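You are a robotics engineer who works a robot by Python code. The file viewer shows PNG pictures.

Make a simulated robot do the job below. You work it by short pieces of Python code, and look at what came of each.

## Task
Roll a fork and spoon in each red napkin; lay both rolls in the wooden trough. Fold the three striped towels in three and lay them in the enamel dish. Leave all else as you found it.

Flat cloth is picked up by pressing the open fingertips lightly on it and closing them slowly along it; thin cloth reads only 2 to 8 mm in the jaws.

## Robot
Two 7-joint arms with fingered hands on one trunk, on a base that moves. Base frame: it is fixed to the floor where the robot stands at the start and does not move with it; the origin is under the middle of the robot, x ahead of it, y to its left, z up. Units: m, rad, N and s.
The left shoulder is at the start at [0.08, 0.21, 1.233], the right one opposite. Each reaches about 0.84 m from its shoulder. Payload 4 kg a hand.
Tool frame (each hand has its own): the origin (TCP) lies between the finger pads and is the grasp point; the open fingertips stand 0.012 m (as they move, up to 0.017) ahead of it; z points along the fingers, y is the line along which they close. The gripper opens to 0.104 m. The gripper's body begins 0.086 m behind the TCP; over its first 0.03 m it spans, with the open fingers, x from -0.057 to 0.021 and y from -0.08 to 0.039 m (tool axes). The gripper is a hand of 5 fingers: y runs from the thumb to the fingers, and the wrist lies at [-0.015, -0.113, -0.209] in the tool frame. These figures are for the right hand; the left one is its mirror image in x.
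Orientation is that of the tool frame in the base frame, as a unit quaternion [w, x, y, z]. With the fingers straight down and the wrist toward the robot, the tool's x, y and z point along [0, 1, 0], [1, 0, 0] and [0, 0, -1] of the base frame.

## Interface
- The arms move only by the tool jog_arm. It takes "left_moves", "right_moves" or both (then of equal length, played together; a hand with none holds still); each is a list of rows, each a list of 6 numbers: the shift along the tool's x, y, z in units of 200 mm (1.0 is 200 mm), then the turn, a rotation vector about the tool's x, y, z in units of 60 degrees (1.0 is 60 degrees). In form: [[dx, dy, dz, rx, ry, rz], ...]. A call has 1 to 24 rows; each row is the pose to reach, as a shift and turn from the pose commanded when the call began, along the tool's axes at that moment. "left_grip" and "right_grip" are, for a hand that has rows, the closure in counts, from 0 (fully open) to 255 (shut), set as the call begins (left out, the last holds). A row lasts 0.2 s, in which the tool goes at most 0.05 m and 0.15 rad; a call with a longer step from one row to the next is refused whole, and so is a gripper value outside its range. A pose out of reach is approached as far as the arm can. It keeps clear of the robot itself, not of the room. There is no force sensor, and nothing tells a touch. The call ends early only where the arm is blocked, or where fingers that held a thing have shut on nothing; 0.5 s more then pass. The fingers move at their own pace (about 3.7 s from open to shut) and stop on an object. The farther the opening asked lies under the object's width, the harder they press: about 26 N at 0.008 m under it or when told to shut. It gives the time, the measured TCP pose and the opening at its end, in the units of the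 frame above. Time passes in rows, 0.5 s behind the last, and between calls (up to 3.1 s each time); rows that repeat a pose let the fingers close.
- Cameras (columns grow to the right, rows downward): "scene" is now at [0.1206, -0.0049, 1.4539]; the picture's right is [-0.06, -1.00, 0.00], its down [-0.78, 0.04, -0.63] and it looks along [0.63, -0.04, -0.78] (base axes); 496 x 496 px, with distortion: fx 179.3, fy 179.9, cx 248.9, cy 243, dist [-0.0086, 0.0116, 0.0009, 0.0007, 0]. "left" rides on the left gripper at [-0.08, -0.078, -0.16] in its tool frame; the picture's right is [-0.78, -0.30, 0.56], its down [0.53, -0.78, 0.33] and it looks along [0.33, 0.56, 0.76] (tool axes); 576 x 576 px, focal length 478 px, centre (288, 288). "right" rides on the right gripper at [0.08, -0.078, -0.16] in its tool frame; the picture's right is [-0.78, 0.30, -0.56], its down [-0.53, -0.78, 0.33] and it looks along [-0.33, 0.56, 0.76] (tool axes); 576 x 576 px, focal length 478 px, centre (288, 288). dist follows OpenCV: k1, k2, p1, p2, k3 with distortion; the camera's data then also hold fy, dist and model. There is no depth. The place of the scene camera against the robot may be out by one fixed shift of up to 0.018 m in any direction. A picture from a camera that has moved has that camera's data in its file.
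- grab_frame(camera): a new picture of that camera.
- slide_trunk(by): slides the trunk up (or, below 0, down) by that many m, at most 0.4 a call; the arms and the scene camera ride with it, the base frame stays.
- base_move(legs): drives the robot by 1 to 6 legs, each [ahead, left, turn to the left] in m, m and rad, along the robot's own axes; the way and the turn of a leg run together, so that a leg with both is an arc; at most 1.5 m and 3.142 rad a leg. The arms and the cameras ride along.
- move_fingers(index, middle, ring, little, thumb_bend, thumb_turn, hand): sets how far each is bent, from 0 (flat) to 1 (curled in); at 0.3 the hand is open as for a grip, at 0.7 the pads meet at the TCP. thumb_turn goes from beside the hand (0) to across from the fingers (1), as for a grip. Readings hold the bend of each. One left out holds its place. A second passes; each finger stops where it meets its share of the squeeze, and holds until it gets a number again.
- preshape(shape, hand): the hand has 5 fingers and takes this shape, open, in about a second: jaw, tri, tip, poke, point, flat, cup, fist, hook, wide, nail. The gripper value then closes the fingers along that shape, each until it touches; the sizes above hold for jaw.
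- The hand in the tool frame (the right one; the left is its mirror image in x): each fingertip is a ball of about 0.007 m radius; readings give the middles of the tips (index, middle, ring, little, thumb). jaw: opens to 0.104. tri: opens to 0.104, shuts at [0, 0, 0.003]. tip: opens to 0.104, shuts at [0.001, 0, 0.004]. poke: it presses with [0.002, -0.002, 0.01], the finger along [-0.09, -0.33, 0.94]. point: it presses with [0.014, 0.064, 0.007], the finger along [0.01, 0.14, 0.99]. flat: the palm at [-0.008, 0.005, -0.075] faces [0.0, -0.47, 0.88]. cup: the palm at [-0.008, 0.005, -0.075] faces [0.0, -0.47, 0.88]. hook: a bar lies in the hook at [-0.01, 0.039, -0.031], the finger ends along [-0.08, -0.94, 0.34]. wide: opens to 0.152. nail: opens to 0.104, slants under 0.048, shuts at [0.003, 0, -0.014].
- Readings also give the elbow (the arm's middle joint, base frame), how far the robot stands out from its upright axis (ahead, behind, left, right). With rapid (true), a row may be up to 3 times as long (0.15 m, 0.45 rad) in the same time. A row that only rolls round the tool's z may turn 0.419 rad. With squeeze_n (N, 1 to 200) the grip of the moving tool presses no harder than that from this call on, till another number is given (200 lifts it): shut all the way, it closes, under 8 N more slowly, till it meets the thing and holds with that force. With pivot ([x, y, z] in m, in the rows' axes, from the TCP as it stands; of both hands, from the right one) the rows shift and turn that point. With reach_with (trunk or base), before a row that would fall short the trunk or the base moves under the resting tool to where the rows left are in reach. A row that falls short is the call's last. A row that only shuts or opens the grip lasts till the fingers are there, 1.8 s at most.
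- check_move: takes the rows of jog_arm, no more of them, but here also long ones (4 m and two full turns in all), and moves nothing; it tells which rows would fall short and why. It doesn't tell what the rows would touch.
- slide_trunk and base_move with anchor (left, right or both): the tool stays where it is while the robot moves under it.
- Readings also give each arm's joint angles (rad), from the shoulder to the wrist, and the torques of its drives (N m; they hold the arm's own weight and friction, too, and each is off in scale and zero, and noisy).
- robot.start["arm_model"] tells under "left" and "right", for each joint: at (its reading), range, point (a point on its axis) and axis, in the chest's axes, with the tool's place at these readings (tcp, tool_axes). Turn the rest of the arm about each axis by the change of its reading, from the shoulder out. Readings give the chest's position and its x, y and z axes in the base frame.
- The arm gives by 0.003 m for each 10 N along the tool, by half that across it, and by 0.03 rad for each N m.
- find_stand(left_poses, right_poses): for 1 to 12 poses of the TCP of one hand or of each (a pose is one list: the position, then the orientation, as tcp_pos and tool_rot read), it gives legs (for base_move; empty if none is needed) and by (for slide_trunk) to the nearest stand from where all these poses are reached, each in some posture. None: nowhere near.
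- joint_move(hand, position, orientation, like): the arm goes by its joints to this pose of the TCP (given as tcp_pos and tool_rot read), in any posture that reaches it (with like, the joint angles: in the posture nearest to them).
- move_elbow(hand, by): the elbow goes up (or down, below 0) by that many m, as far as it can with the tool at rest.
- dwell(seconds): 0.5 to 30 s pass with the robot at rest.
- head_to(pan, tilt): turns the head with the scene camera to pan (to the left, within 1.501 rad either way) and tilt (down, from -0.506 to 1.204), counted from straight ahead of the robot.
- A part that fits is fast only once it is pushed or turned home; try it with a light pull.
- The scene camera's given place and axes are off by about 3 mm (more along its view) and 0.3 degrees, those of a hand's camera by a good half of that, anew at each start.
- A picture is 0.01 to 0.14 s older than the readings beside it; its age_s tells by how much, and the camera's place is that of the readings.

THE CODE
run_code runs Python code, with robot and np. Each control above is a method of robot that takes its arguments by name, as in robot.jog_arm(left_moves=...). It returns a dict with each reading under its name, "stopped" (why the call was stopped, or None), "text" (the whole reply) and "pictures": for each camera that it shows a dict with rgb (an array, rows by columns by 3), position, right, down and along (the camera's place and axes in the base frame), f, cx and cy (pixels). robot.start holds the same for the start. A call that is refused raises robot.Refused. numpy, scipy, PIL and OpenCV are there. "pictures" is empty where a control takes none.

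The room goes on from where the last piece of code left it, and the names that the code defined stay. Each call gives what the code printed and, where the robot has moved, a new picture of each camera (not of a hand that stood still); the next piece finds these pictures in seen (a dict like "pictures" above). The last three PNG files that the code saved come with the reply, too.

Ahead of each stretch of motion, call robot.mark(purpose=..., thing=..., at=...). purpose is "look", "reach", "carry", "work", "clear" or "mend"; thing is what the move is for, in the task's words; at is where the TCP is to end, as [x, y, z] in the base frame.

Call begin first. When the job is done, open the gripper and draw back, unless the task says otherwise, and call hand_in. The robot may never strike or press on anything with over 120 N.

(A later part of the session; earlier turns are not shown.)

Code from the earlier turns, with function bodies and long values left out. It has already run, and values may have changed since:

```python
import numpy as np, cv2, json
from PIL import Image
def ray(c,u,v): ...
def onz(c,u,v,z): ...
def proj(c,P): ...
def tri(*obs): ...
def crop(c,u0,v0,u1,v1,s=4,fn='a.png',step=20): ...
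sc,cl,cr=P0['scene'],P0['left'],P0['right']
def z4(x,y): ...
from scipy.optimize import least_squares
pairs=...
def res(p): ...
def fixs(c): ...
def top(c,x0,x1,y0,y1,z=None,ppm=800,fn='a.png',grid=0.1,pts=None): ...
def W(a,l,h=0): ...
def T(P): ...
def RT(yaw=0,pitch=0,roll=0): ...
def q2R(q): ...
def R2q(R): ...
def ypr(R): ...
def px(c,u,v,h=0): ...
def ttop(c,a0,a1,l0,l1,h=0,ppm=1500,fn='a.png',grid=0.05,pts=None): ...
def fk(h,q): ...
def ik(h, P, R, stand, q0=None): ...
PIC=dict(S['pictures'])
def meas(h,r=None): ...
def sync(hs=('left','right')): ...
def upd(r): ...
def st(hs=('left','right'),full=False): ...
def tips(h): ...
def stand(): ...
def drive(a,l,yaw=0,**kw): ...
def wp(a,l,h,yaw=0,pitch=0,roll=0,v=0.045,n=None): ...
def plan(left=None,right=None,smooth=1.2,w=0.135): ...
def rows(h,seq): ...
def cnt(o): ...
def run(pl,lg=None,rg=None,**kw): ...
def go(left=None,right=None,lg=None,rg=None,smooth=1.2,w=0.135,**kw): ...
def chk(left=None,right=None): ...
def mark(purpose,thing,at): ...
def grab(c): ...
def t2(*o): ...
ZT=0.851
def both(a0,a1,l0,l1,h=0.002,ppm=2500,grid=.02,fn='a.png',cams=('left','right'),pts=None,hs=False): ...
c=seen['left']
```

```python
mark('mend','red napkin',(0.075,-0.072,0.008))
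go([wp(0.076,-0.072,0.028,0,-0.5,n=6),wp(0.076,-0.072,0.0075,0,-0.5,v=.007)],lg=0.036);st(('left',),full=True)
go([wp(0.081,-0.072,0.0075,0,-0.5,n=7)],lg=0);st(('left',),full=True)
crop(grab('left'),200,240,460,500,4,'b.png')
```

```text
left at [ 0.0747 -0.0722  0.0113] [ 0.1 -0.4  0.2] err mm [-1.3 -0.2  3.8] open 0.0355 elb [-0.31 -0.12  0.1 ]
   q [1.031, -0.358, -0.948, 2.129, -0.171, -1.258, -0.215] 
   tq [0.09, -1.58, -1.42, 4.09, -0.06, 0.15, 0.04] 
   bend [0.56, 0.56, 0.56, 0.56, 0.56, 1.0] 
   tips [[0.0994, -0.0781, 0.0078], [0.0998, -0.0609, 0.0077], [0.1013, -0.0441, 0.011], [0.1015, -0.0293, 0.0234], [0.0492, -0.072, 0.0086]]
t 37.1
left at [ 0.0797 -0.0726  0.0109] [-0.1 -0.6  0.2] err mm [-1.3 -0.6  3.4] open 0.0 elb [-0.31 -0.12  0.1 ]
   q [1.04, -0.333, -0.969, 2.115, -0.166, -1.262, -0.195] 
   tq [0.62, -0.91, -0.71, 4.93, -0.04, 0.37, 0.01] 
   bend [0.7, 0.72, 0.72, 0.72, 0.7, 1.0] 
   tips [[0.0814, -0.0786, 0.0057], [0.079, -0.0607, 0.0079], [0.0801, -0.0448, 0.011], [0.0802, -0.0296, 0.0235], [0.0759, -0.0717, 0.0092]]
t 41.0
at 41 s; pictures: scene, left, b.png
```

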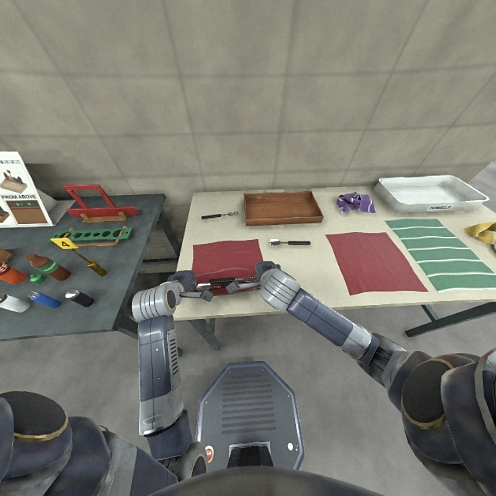

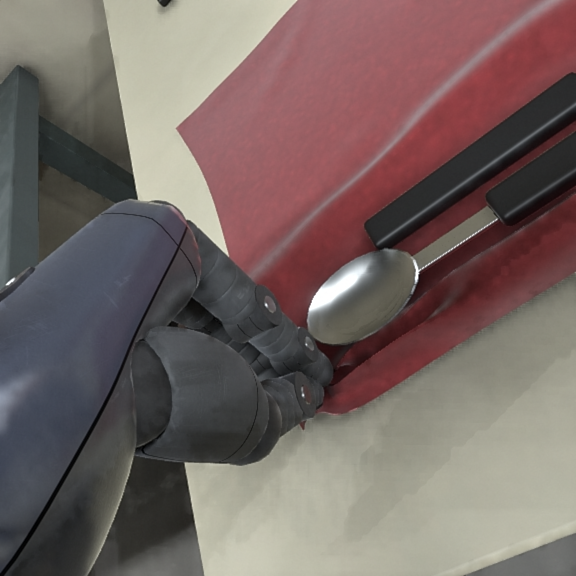

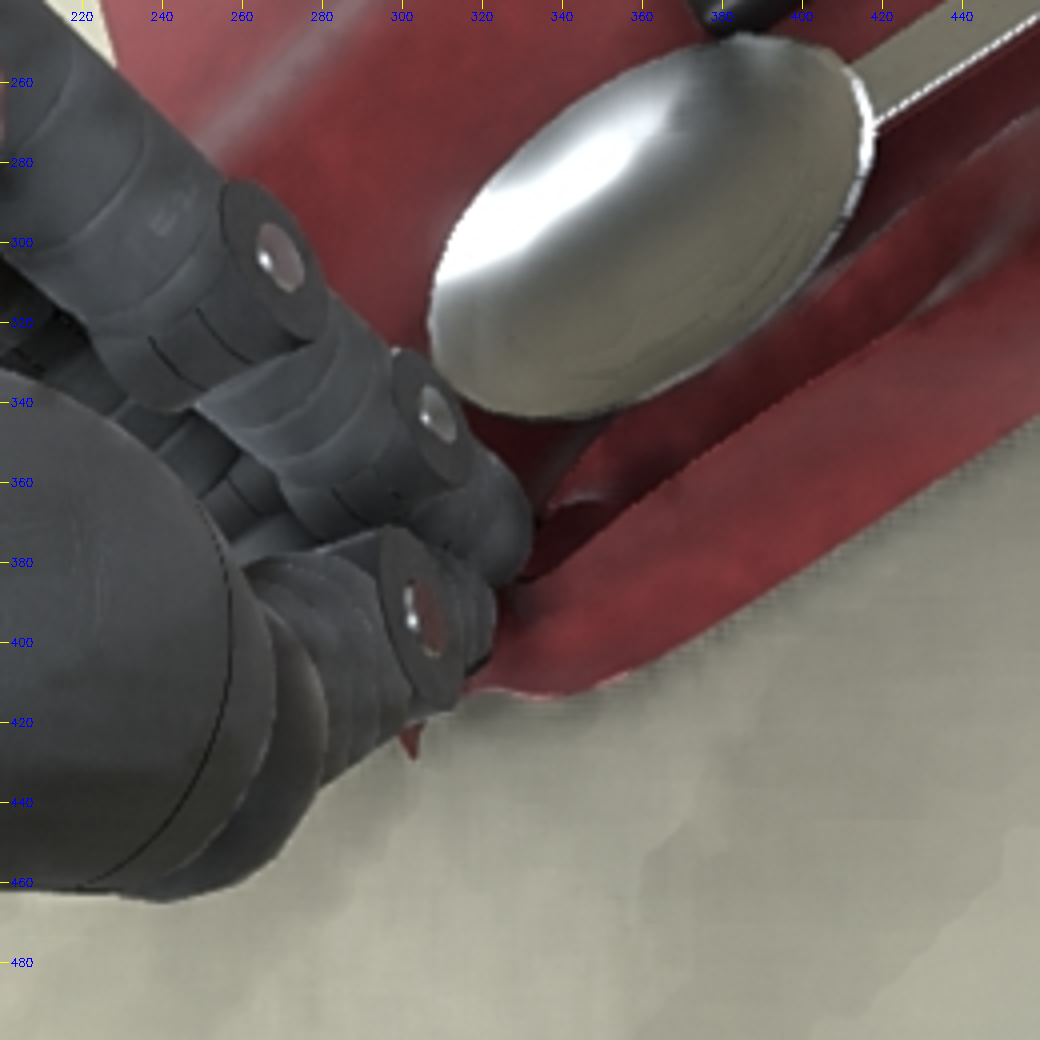

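```python
mark('work','red napkin',(0.115,-0.07,0.06))
lw=[wp(0.083,-0.071,0.035,0,0,v=.01),wp(0.115,-0.069,0.06,0,12,v=.012)]
rw=[wp(0.086,-0.308,0.038,0,0,v=.01),wp(0.115,-0.309,0.06,0,12,v=.012)]
chk(lw+[wp(0.18,-0.069,0.025,0,40)],rw+[wp(0.18,-0.309,0.025,0,40)])
go(lw,rw);st(full=True)
```

```text
11 rows: every row is in reach
left fingertips at the last pose, as now bent (base frame): [[0.645, 0.276, 0.872], [0.642, 0.293, 0.874], [0.642, 0.31, 0.877], [0.649, 0.326, 0.885], [0.641, 0.284, 0.878]]
right fingertips at the last pose, as now bent (base frame): [[0.673, 0.051, 0.869], [0.673, 0.033, 0.871], [0.676, 0.017, 0.877], [0.686, 0.003, 0.885], [0.667, 0.045, 0.876]]
left at [ 0.1138 -0.069   0.0608] [ 0.1 12.2  0.1] err mm [-1.2 -0.   0.8] open 0.0 elb [-0.16  0.08  0.12]
   q [0.829, 0.504, -1.122, 1.972, 0.314, -1.756, 0.466] 
   tq [-0.05, 10.05, 3.38, 6.26, -0.1, 0.47, -0.03] 
   bend [0.69, 0.72, 0.71, 0.71, 0.73, 1.0] 
   tips [[0.1159, -0.0765, 0.0562], [0.1133, -0.0572, 0.0581], [0.118, -0.0414, 0.0597], [0.121, -0.0253, 0.0712], [0.1116, -0.0681, 0.0601]]
right at [ 0.1132 -0.3089  0.0607] [ 0.1 12.   0.2] err mm [-1.8  0.1  0.7] open 0.0 elb [-0.09 -0.55  0.14]
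   q [0.482, 0.665, -1.204, 1.878, 0.332, -1.77, 0.873] 
   tq [0.39, 6.94, 2.31, 4.07, -0.52, 0.56, 0.02] 
   bend [0.66, 0.71, 0.72, 0.72, 0.7, 1.0] 
   tips [[0.1183, -0.3018, 0.054], [0.114, -0.3201, 0.0556], [0.1134, -0.3372, 0.0606], [0.1172, -0.3514, 0.0722], [0.1094, -0.3079, 0.0572]]
t 43.2
at 43 s; pictures: scene, right, left
```

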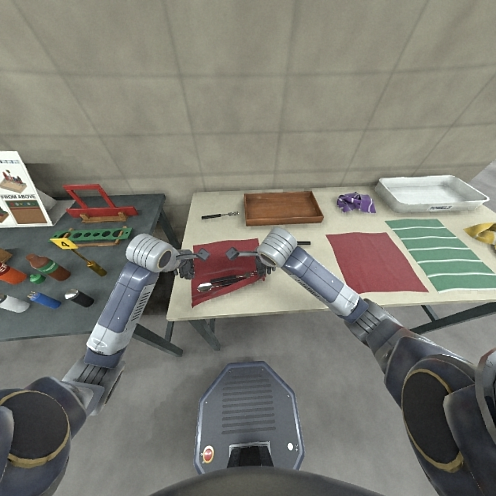

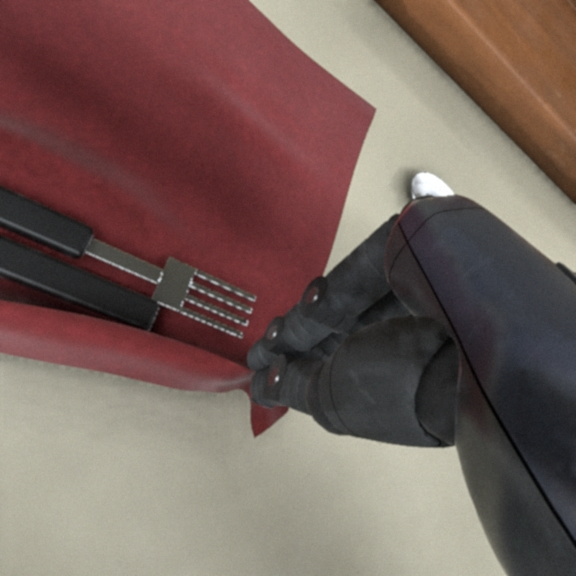

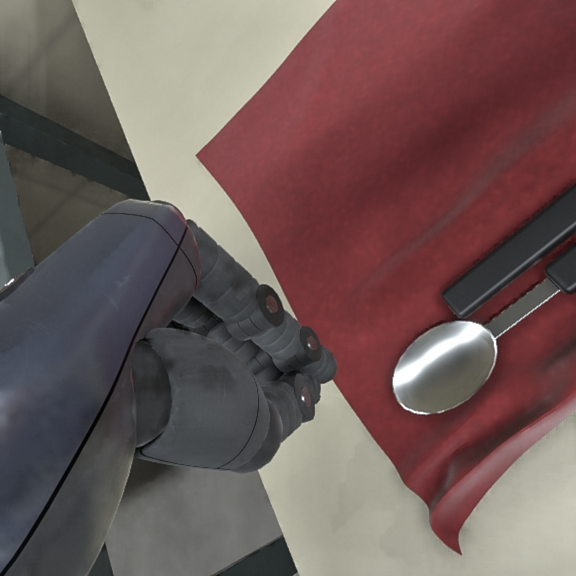

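```python
c=seen['left'];crop(c,340,300,576,576,4,'b.png');crop(seen['scene'],170,225,290,320,10,'c.png',10)
both(0,.35,-.38,0,ppm=2000,hs=True)
```

```text
at 43 s; pictures: b.png, c.png, a.png
```

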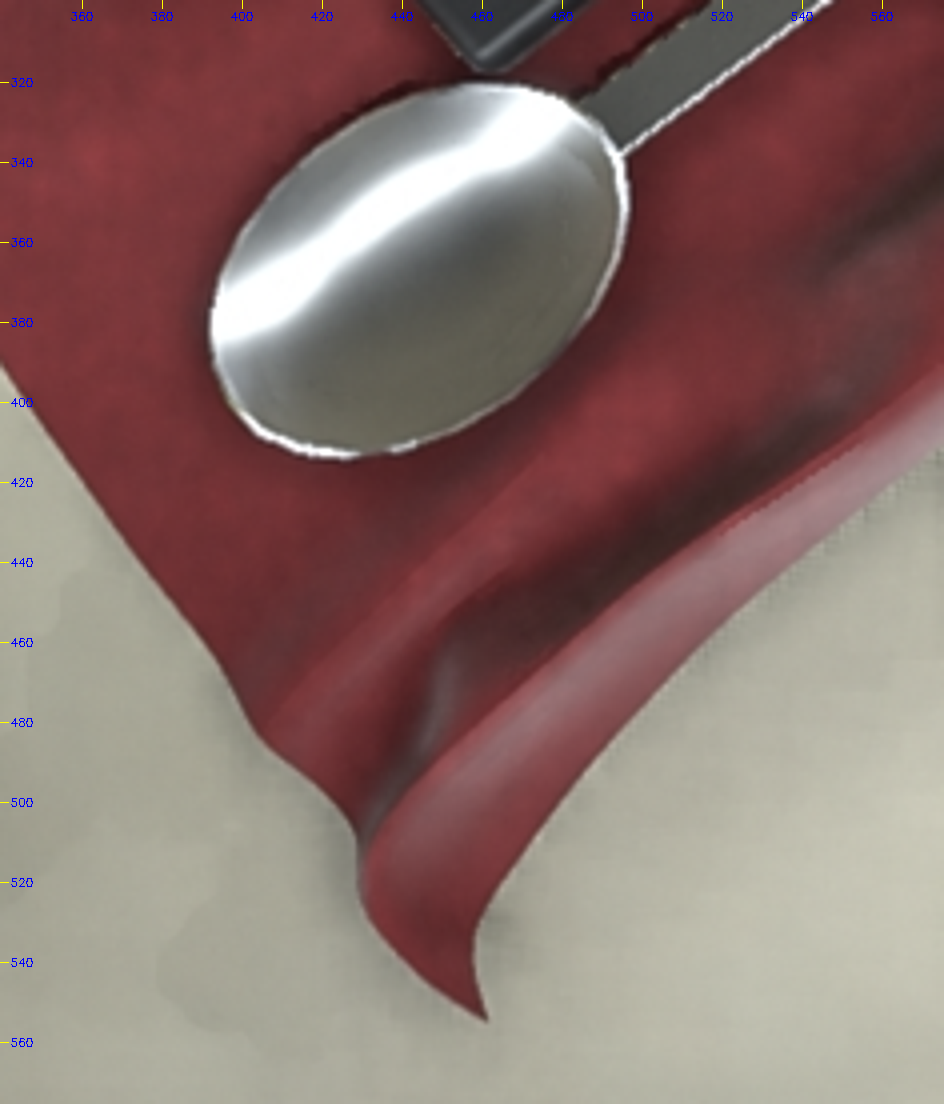

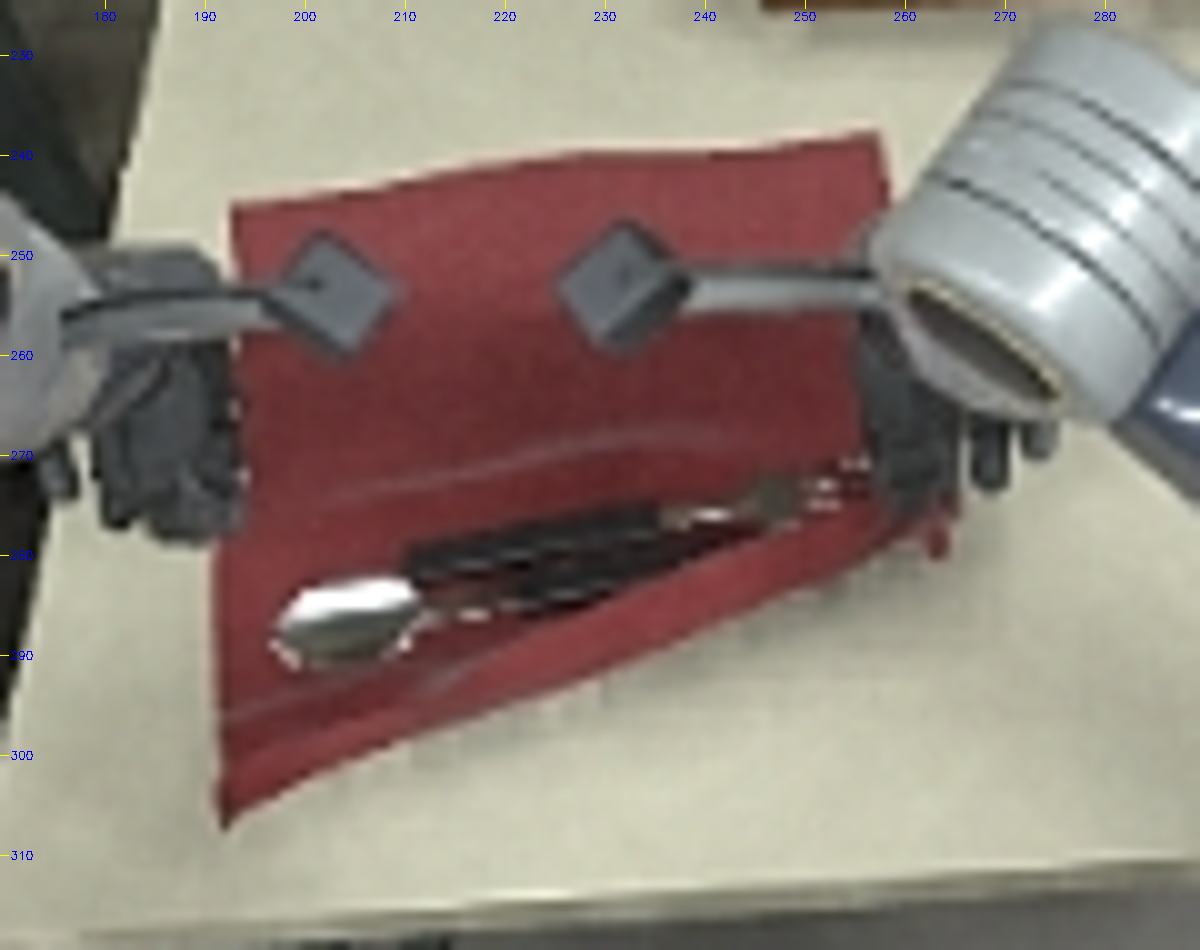

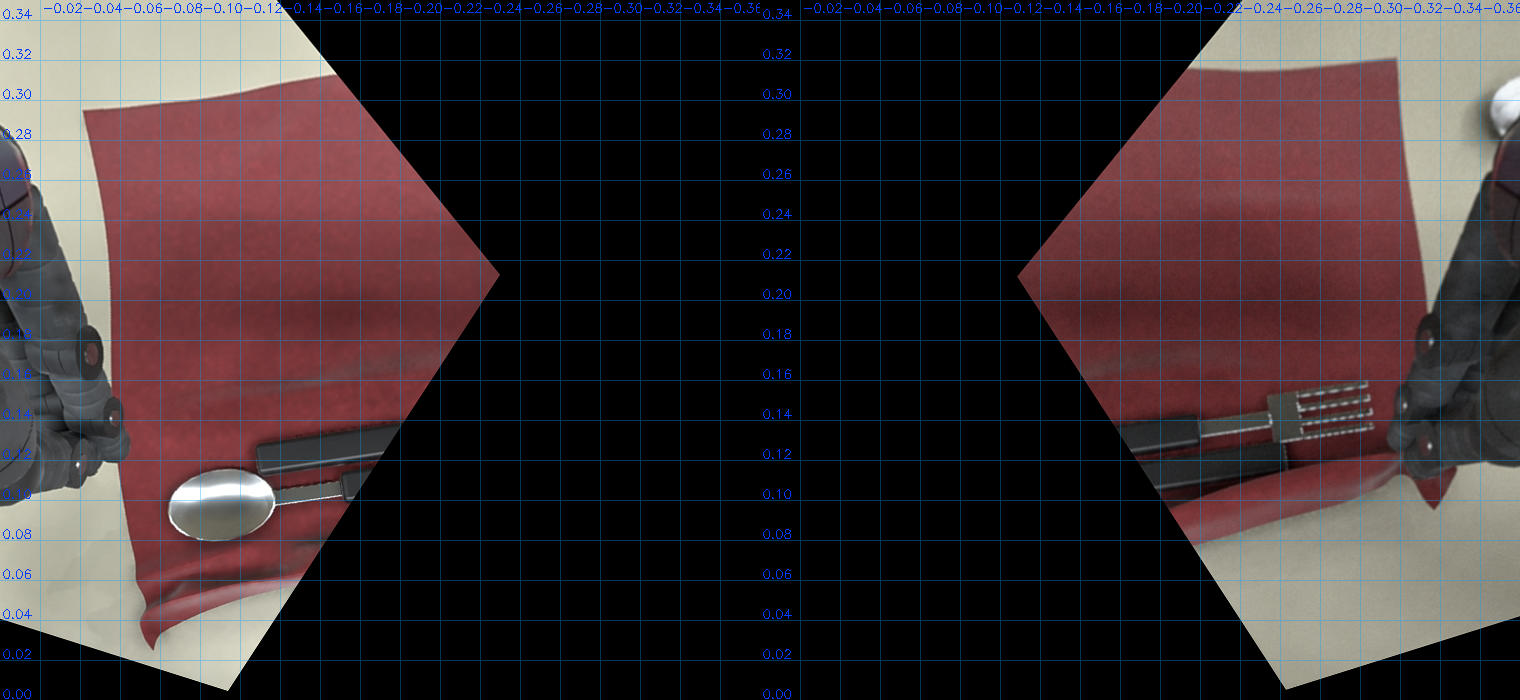

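```python
scn,Ln,Rn=PIC['scene'],PIC['left'],PIC['right']
scn=seen['scene']
obs=[(sc,uv,onz(ch,*uv2,ZT+dz+.001)) for uv,ch,uv2,dz in pairs[:11]]+[(scn,(192.7,245),onz(Ln,196,155,ZT+.001)),(scn,(257.3,237.6),onz(Rn,376,109,ZT+.001))]*3
def res(p):
    r=[]
    for c,uv,X in obs:
        c=dict(c);c['position']=c['position']+p;r+=list(proj(c,X)[0]-uv)
    return np.array(r)
o=least_squares(res,[0,0,0.]);print(o.x,o.fun.round(1));OFF=o.x
s=fixs(scn)
print(t2((s,192,307.5),(Ln,461,554)))
for h in (0.005,0.012,0.02): print(h,px(Ln,450,492,h),px(Ln,490,458,h),px(Ln,530,431,h))
mark('mend','red napkin',(0.045,-0.075,0.04))
r=upd(robot.preshape(shape='tip',hand='left'));print(r['left_fingertips'],r['left_bend'])
```

```text
[ 0.0117 -0.0043 -0.0046] [ 0.3  0.   0.6  0.4 -0.3  1.2 -0.2 -0.7 -0.3 -0.3 -0.6 -0.3 -0.  -1.   0.3  0.3  0.6  0.3  0.5 -0.1 -0.7 -0.9 -0.   0.2 -0.  -0.1 -0.   0.2 -0.
 -0.1 -0.   0.2 -0.  -0.1]
(array([ 0.0272, -0.0787,  0.0111]), [0.0005, 0.0005])
0.005 [ 0.0492 -0.0862  0.005 ] [ 0.0548 -0.1089  0.005 ] [ 0.0578 -0.1289  0.005 ]
0.012 [ 0.0499 -0.0881  0.012 ] [ 0.0554 -0.1101  0.012 ] [ 0.0583 -0.1295  0.012 ]
0.02 [ 0.0507 -0.0903  0.02  ] [ 0.056  -0.1115  0.02  ] [ 0.0588 -0.1302  0.02  ]
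[[-0.0042, 0.0528, 0.0034], [0.0096, -0.0025, -0.0457], [0.0247, -0.0083, -0.0533], [0.036, -0.0087, -0.0584], [0.0008, -0.0593, 0.0018]] [0.33, 0.92, 0.94, 0.94, 0.35, 0.99]
at 45 s; pictures: scene, left
```

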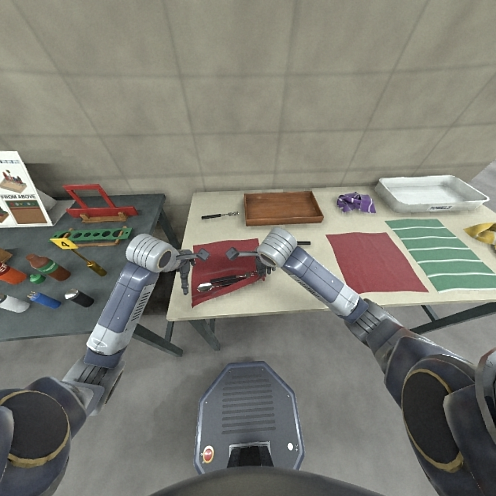

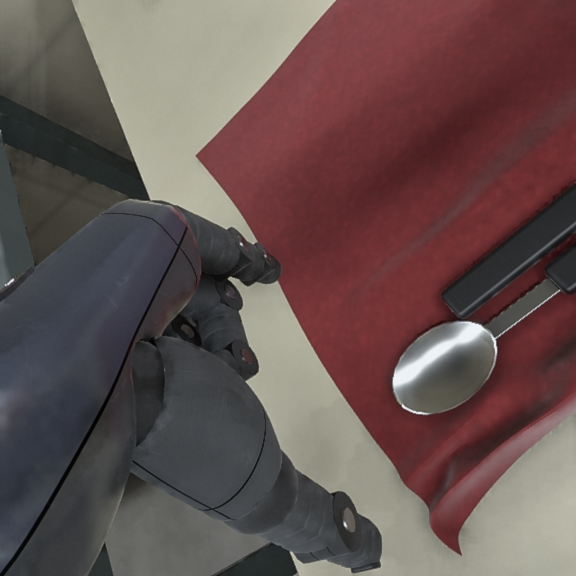

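```python
mark('mend','red napkin',(0.049,-0.091,0.009))
go([wp(0.05,-0.091,0.04,0,0,n=12),wp(0.049,-0.091,0.009,0,-1,v=.009)],lg=0.034);st(('left',),full=True)
crop(grab('left'),180,240,460,520,3,'a.png')
go([wp(0.051,-0.091,0.009,0,-1,n=7)],lg=0,squeeze_n=15);st(('left',),full=True)
crop(grab('left'),200,240,460,500,4,'b.png')
```

```text
left at [ 0.0478 -0.0912  0.0113] [ 0.1 -0.9  0.2] err mm [-1.2 -0.2  2.3] open 0.0338 elb [-0.35 -0.11  0.11]
   q [0.679, -0.414, -0.724, 2.196, -0.23, -1.206, -0.086] 
   tq [-0.24, -0.78, -1.1, 6.21, -0.02, 0.38, 0.07] 
   bend [0.57, 0.93, 0.95, 0.96, 0.57, 1.0] 
   tips [[0.0714, -0.0916, 0.0075], [0.0437, -0.0829, 0.0587], [0.0399, -0.0665, 0.067], [0.0383, -0.055, 0.074], [0.0232, -0.0912, 0.0079]]
t 48.6
left at [ 0.049  -0.0913  0.012 ] [ 0.1 -0.7  0.2] err mm [-2.  -0.3  3. ] open 0.0 elb [-0.35 -0.1   0.11]
   q [0.682, -0.401, -0.731, 2.192, -0.23, -1.216, -0.079] 
   tq [-0.17, -1.22, -0.97, 5.54, 0.04, 0.58, 0.01] 
   bend [0.7, 1.0, 1.0, 1.0, 0.7, 1.0] 
   tips [[0.0516, -0.0935, 0.0084], [0.0465, -0.0828, 0.0711], [0.0443, -0.0667, 0.0776], [0.0434, -0.0545, 0.0811], [0.0379, -0.0915, 0.008]]
t 52.4
at 52 s; pictures: scene, left, a.png, b.png
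```

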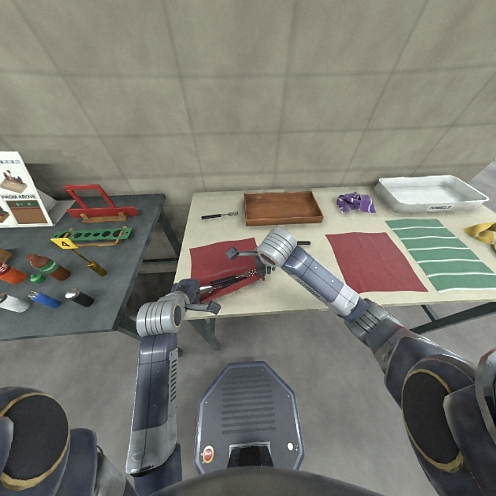

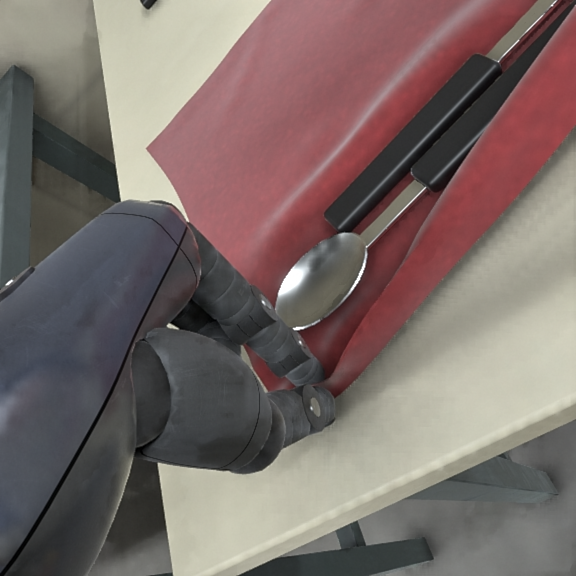

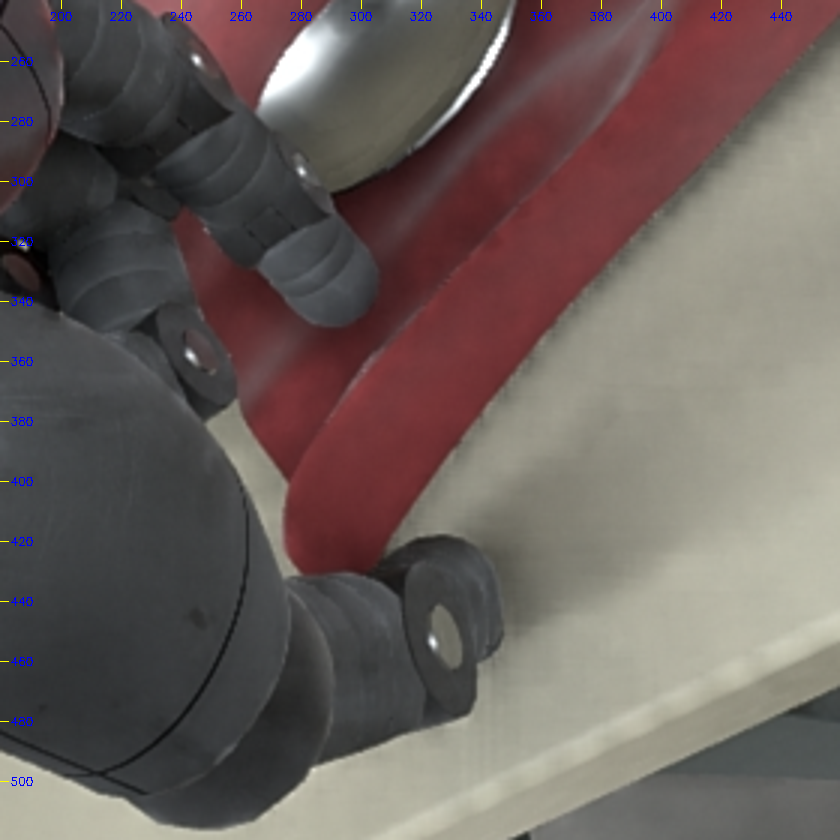

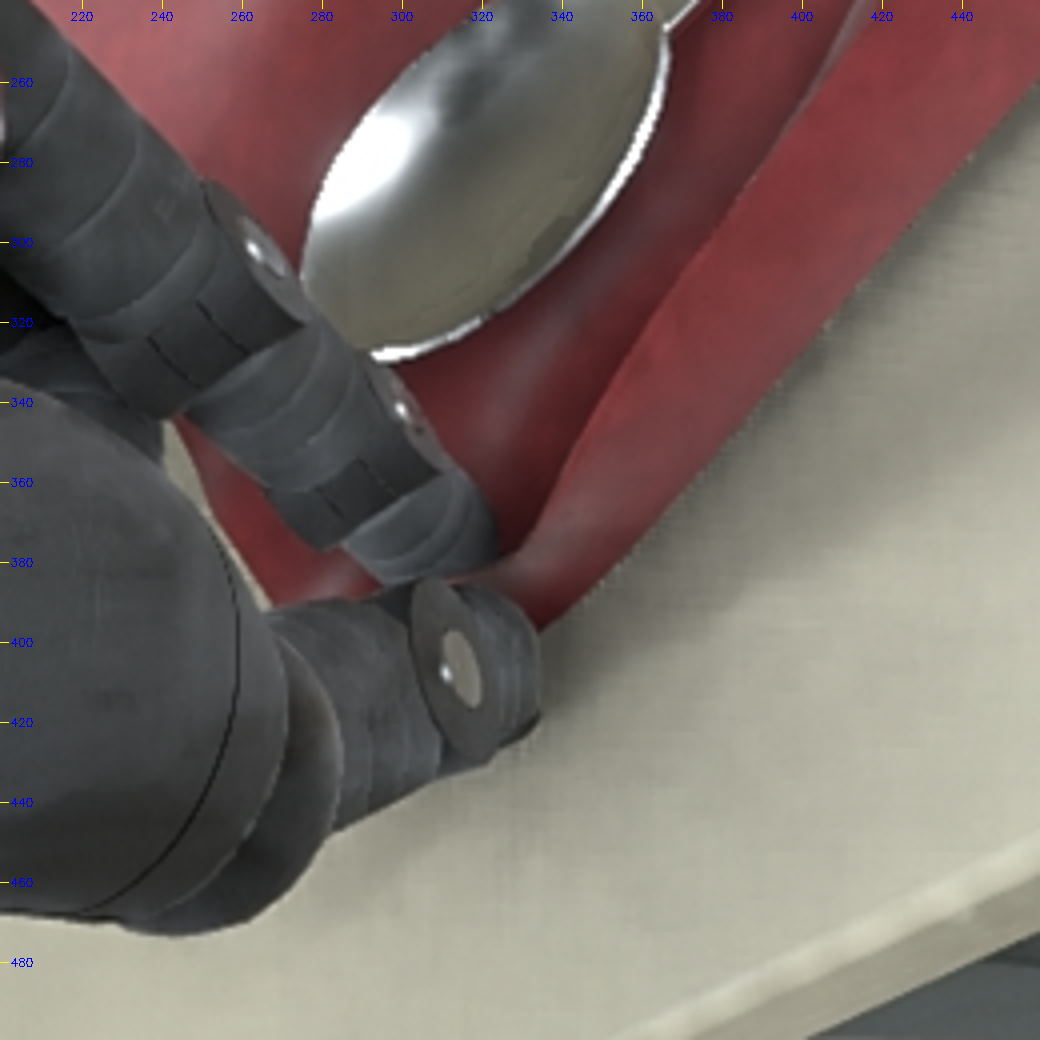

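```python
mark('work','red napkin',(0.108,-0.082,0.06))
go([wp(0.06,-0.089,0.03,0,0,v=.008),wp(0.108,-0.082,0.06,0,12,v=.012)]);st(full=True)
```

```text
left at [ 0.1071 -0.0824  0.0611] [ 0.3 12.1  0.2] err mm [-0.9 -0.4  1.1] open 0.0 elb [-0.17  0.04  0.1 ]
   q [0.637, 0.38, -0.904, 1.995, 0.175, -1.803, 0.377] 
   tq [0.24, 8.29, 2.23, 6.62, -0.23, 0.65, 0.03] 
   bend [0.7, 1.0, 1.0, 1.0, 0.7, 1.0] 
   tips [[0.1088, -0.0846, 0.057], [0.1177, -0.0739, 0.1193], [0.117, -0.0577, 0.1261], [0.1169, -0.0455, 0.1297], [0.0954, -0.0827, 0.0596]]
right at [ 0.1142 -0.3087  0.0604] [ 0.1 12.   0.2] err mm [-0.8  0.3  0.4] open 0.0 elb [-0.09 -0.55  0.14]
   q [0.478, 0.667, -1.201, 1.876, 0.332, -1.77, 0.873] 
   tq [0.04, 7.46, 2.85, 4.16, -0.42, 0.45, 0.0] 
   bend [0.66, 0.71, 0.72, 0.72, 0.7, 1.0] 
   tips [[0.1193, -0.3016, 0.0537], [0.115, -0.3199, 0.0553], [0.1145, -0.337, 0.0603], [0.1182, -0.3512, 0.0719], [0.1104, -0.3077, 0.0569]]
t 54.6
at 55 s; pictures: scene, left
```

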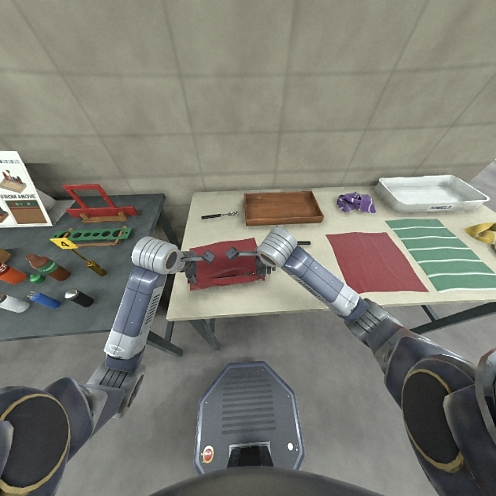

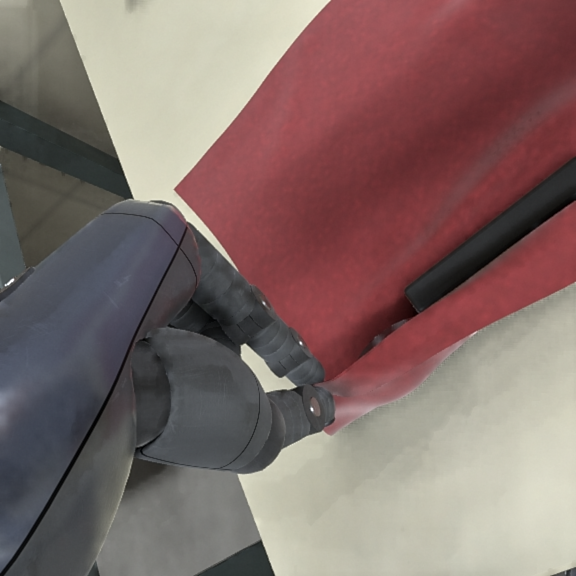

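```python
both(0,.35,-.38,0,h=.008,ppm=2000,hs=True);crop(grab('scene'),170,225,290,320,10,'c.png',10);Image.fromarray(np.hstack([PIC['left']['rgb'],PIC['right']['rgb']])).save('b.png')
```

```text
at 55 s; pictures: a.png, c.png, b.png
```

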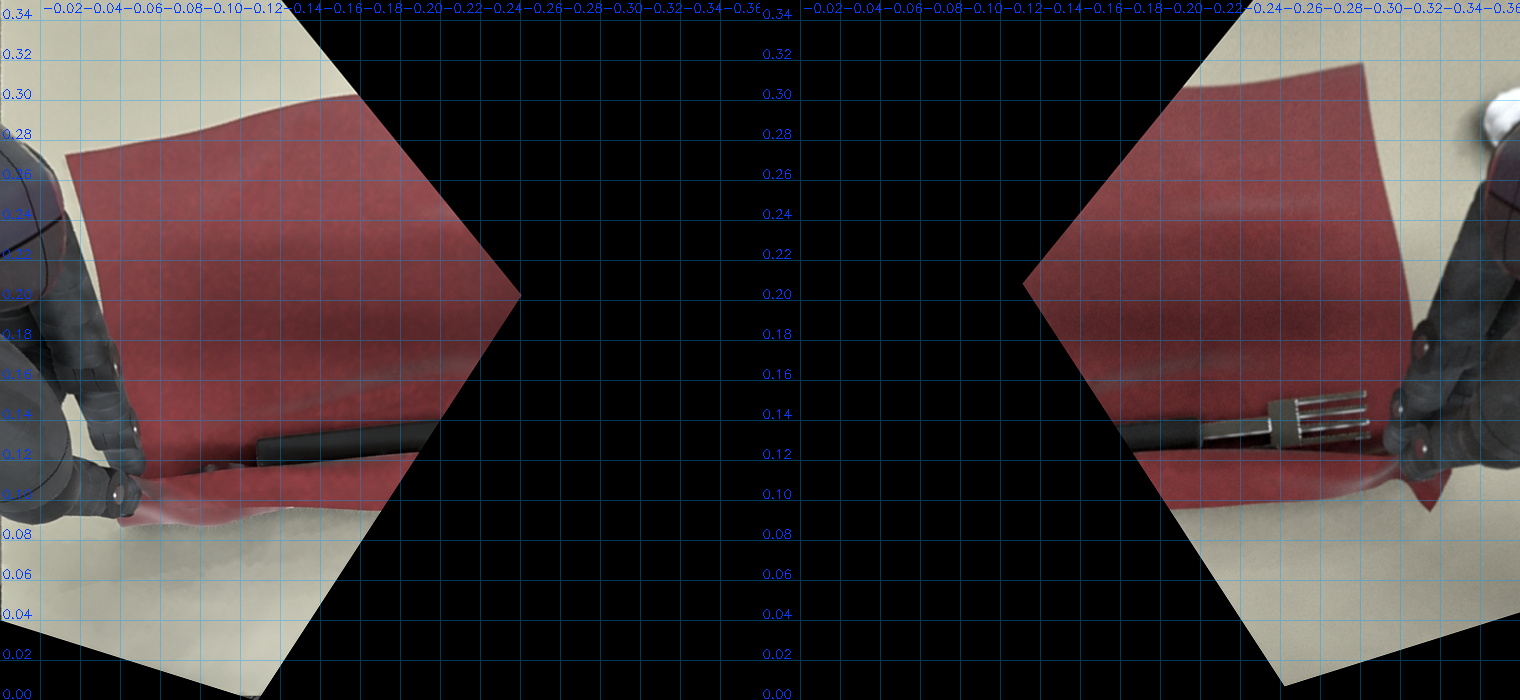

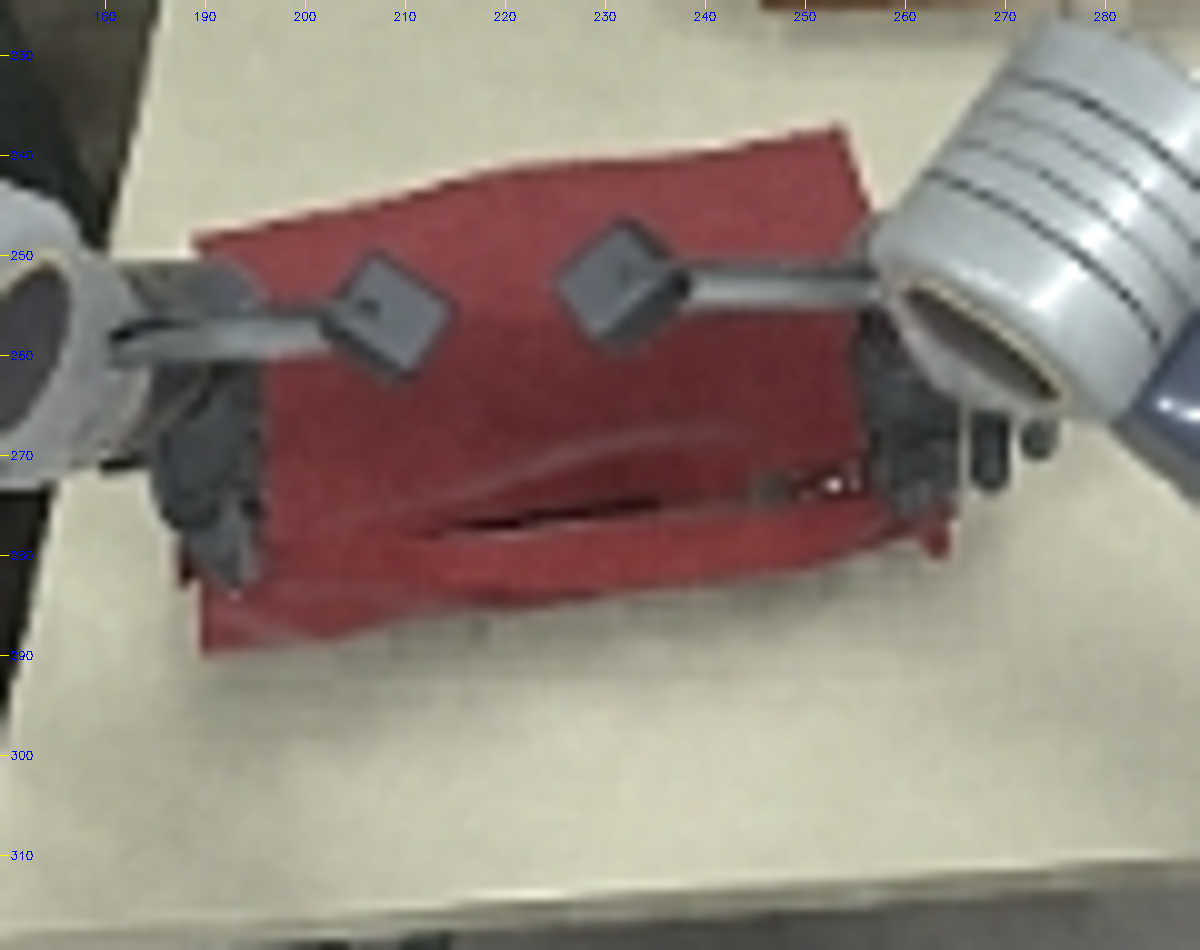

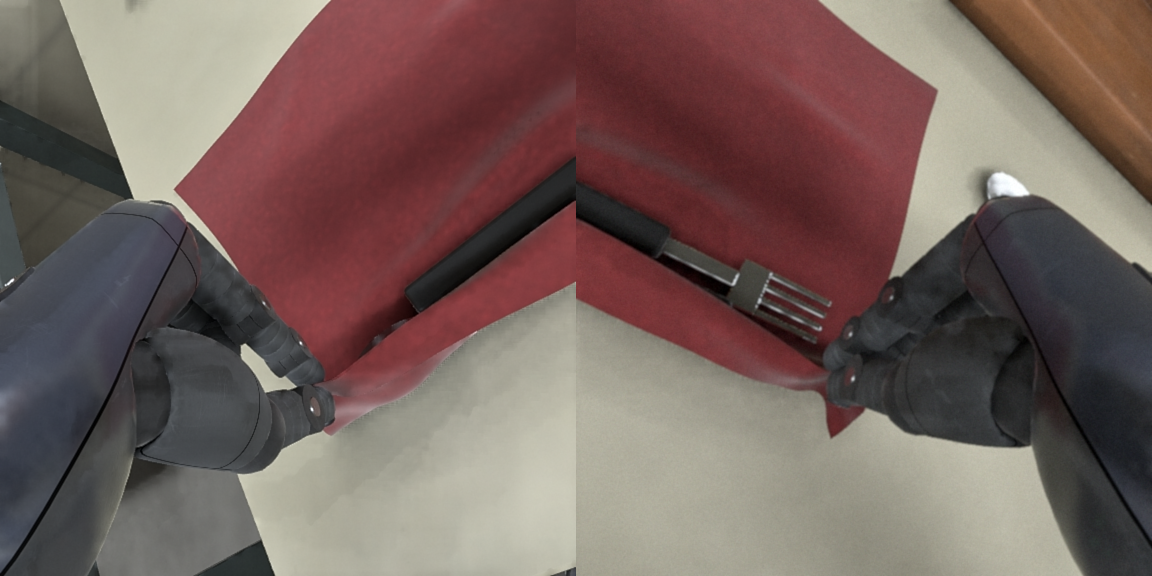

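```python
mark('work','red napkin',(0.16,-0.082,0.02))
lw=[wp(0.135,-0.082,0.055,4,25,v=.012),wp(0.155,-0.082,0.038,7,35,v=.012),wp(0.16,-0.082,0.021,8,38,v=.01)]
rw=[wp(0.155,-0.308,0.055,4,25,v=.012),wp(0.183,-0.306,0.038,7,35,v=.012),wp(0.19,-0.306,0.021,8,38,v=.01)]
chk(lw,rw)
go(lw,rw);st(full=True)
def look(box=(170,225,290,320),s=10):
    crop(grab('scene'),*box,s,'c.png',10)
look()
```

```text
10 rows: every row is in reach
left fingertips at the last pose, as now bent (base frame): [[0.628, 0.265, 0.868], [0.659, 0.285, 0.921], [0.657, 0.301, 0.926], [0.656, 0.313, 0.931], [0.616, 0.264, 0.876]]
right fingertips at the last pose, as now bent (base frame): [[0.682, 0.056, 0.865], [0.684, 0.037, 0.867], [0.69, 0.021, 0.872], [0.701, 0.009, 0.881], [0.678, 0.048, 0.871]]
left at [ 0.1594 -0.0818  0.0213] [ 8.  37.8 -0.1] err mm [-0.6  0.2  0.3] open 0.0 elb [-0.07  0.05  0.15]
   q [0.36, 0.728, -0.703, 1.328, 0.476, -1.897, 0.51] 
   tq [0.05, 15.73, 3.13, 7.32, -0.07, -0.01, 0.04] 
   bend [0.7, 1.0, 1.0, 1.0, 0.7, 1.0] 
   tips [[0.1584, -0.084, 0.0162], [0.1926, -0.0682, 0.0691], [0.1926, -0.0518, 0.0755], [0.1923, -0.0395, 0.0786], [0.1483, -0.0836, 0.0251]]
right at [ 0.1889 -0.3061  0.0214] [ 8.1 38.1  0.3] err mm [-1.1 -0.1  0.4] open 0.0 elb [-0.  -0.5  0.2]
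   q [0.15, 0.976, -0.953, 1.045, 0.759, -1.717, 0.503] 
   tq [0.52, 12.97, 3.14, 4.42, -0.06, 0.0, -0.05] 
   bend [0.66, 0.71, 0.72, 0.72, 0.7, 1.0] 
   tips [[0.1896, -0.2988, 0.0131], [0.1889, -0.3174, 0.0165], [0.193, -0.3341, 0.0212], [0.2033, -0.3469, 0.03], [0.1839, -0.3058, 0.0199]]
t 57.8
at 58 s; pictures: scene, right, left, c.png
```

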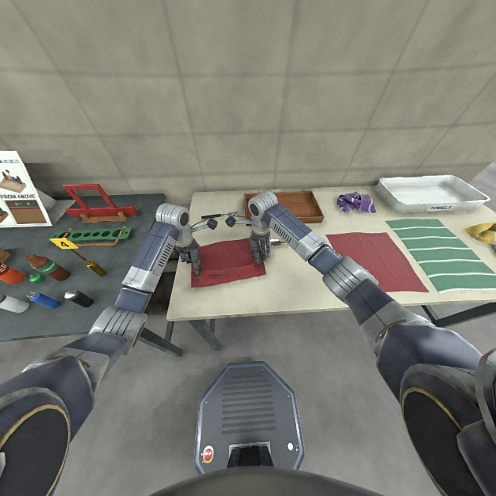

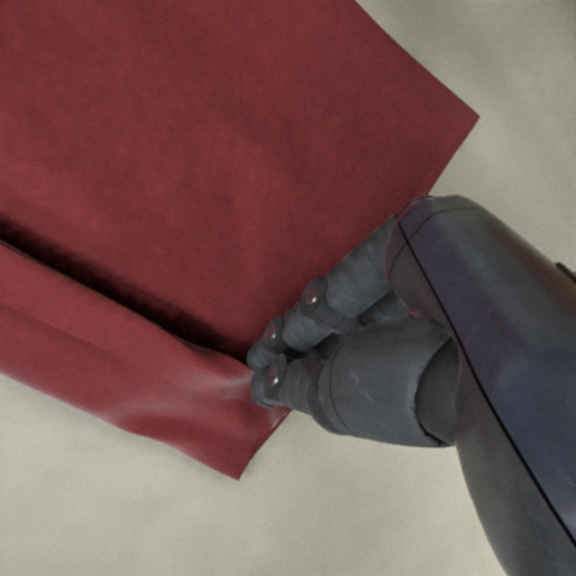

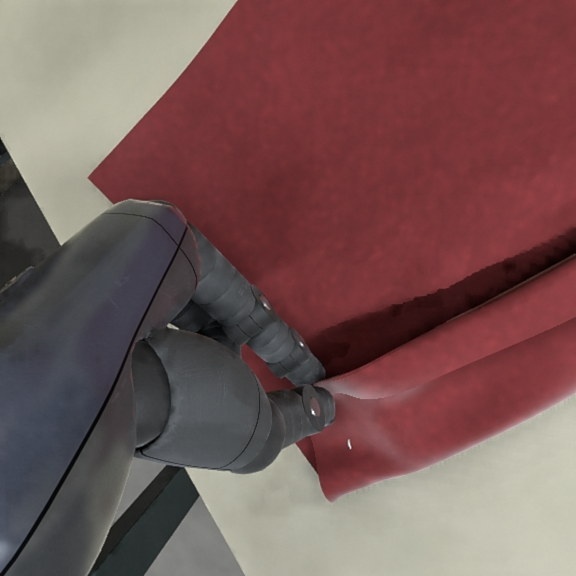

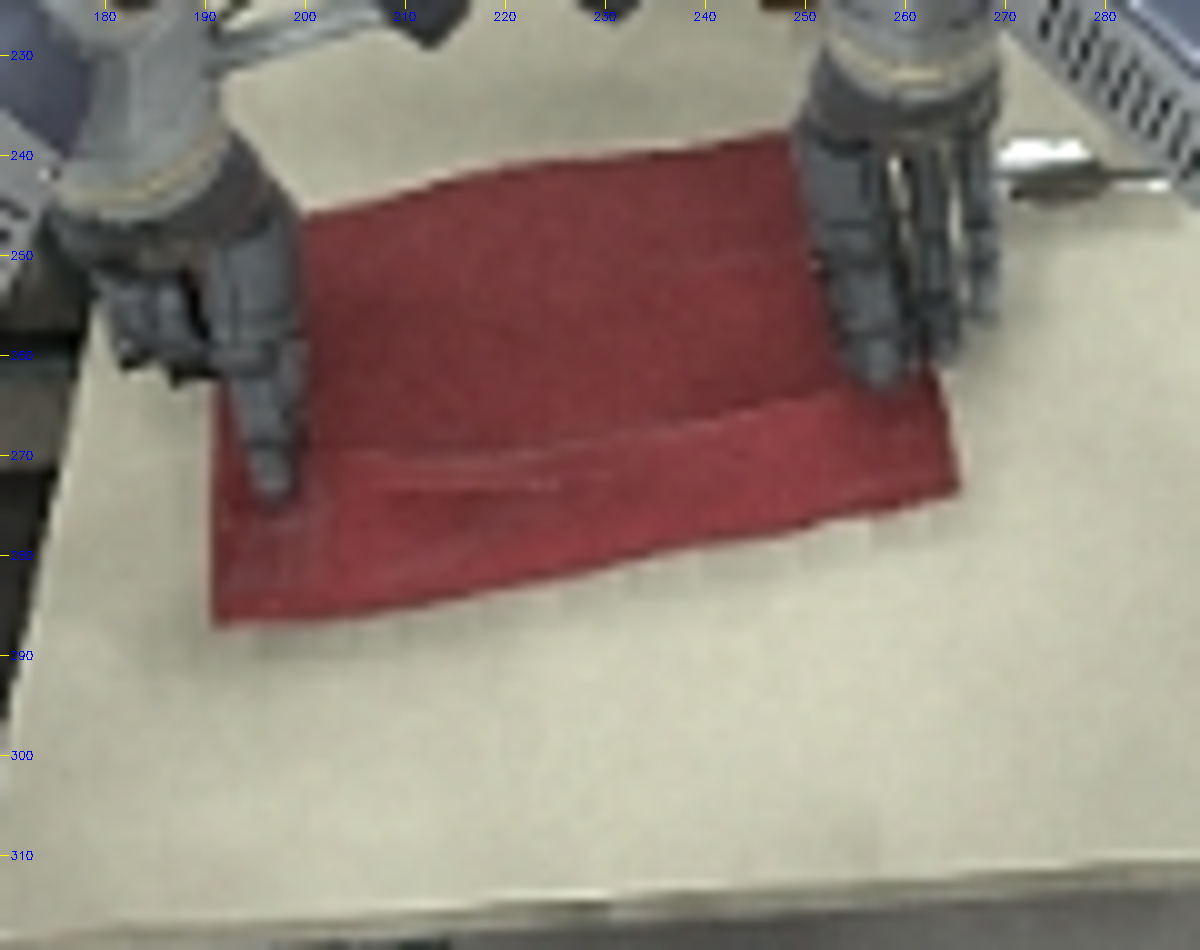

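```python
both(0.08,.35,-.38,0,h=.015,ppm=2000,hs=True)
Image.fromarray(np.hstack([np.array(Image.fromarray(PIC['left']['rgb'][220:540,256:576]).resize((800,800),Image.BICUBIC)),np.array(Image.fromarray(PIC['right']['rgb'][200:520,0:320]).resize((800,800),Image.BICUBIC))])).save('b.png')
s=fixs(PIC['scene'])
print(t2((s,191,287),(PIC['left'],330,501)),t2((s,265.5,273.5),(PIC['right'],240,480)))
```

```text
(array([ 0.0998, -0.0644,  0.0122]), [0.0008, 0.0008]) (array([ 0.1403, -0.3331,  0.0069]), [0.0003, 0.0003])
at 58 s; pictures: a.png, b.png
```

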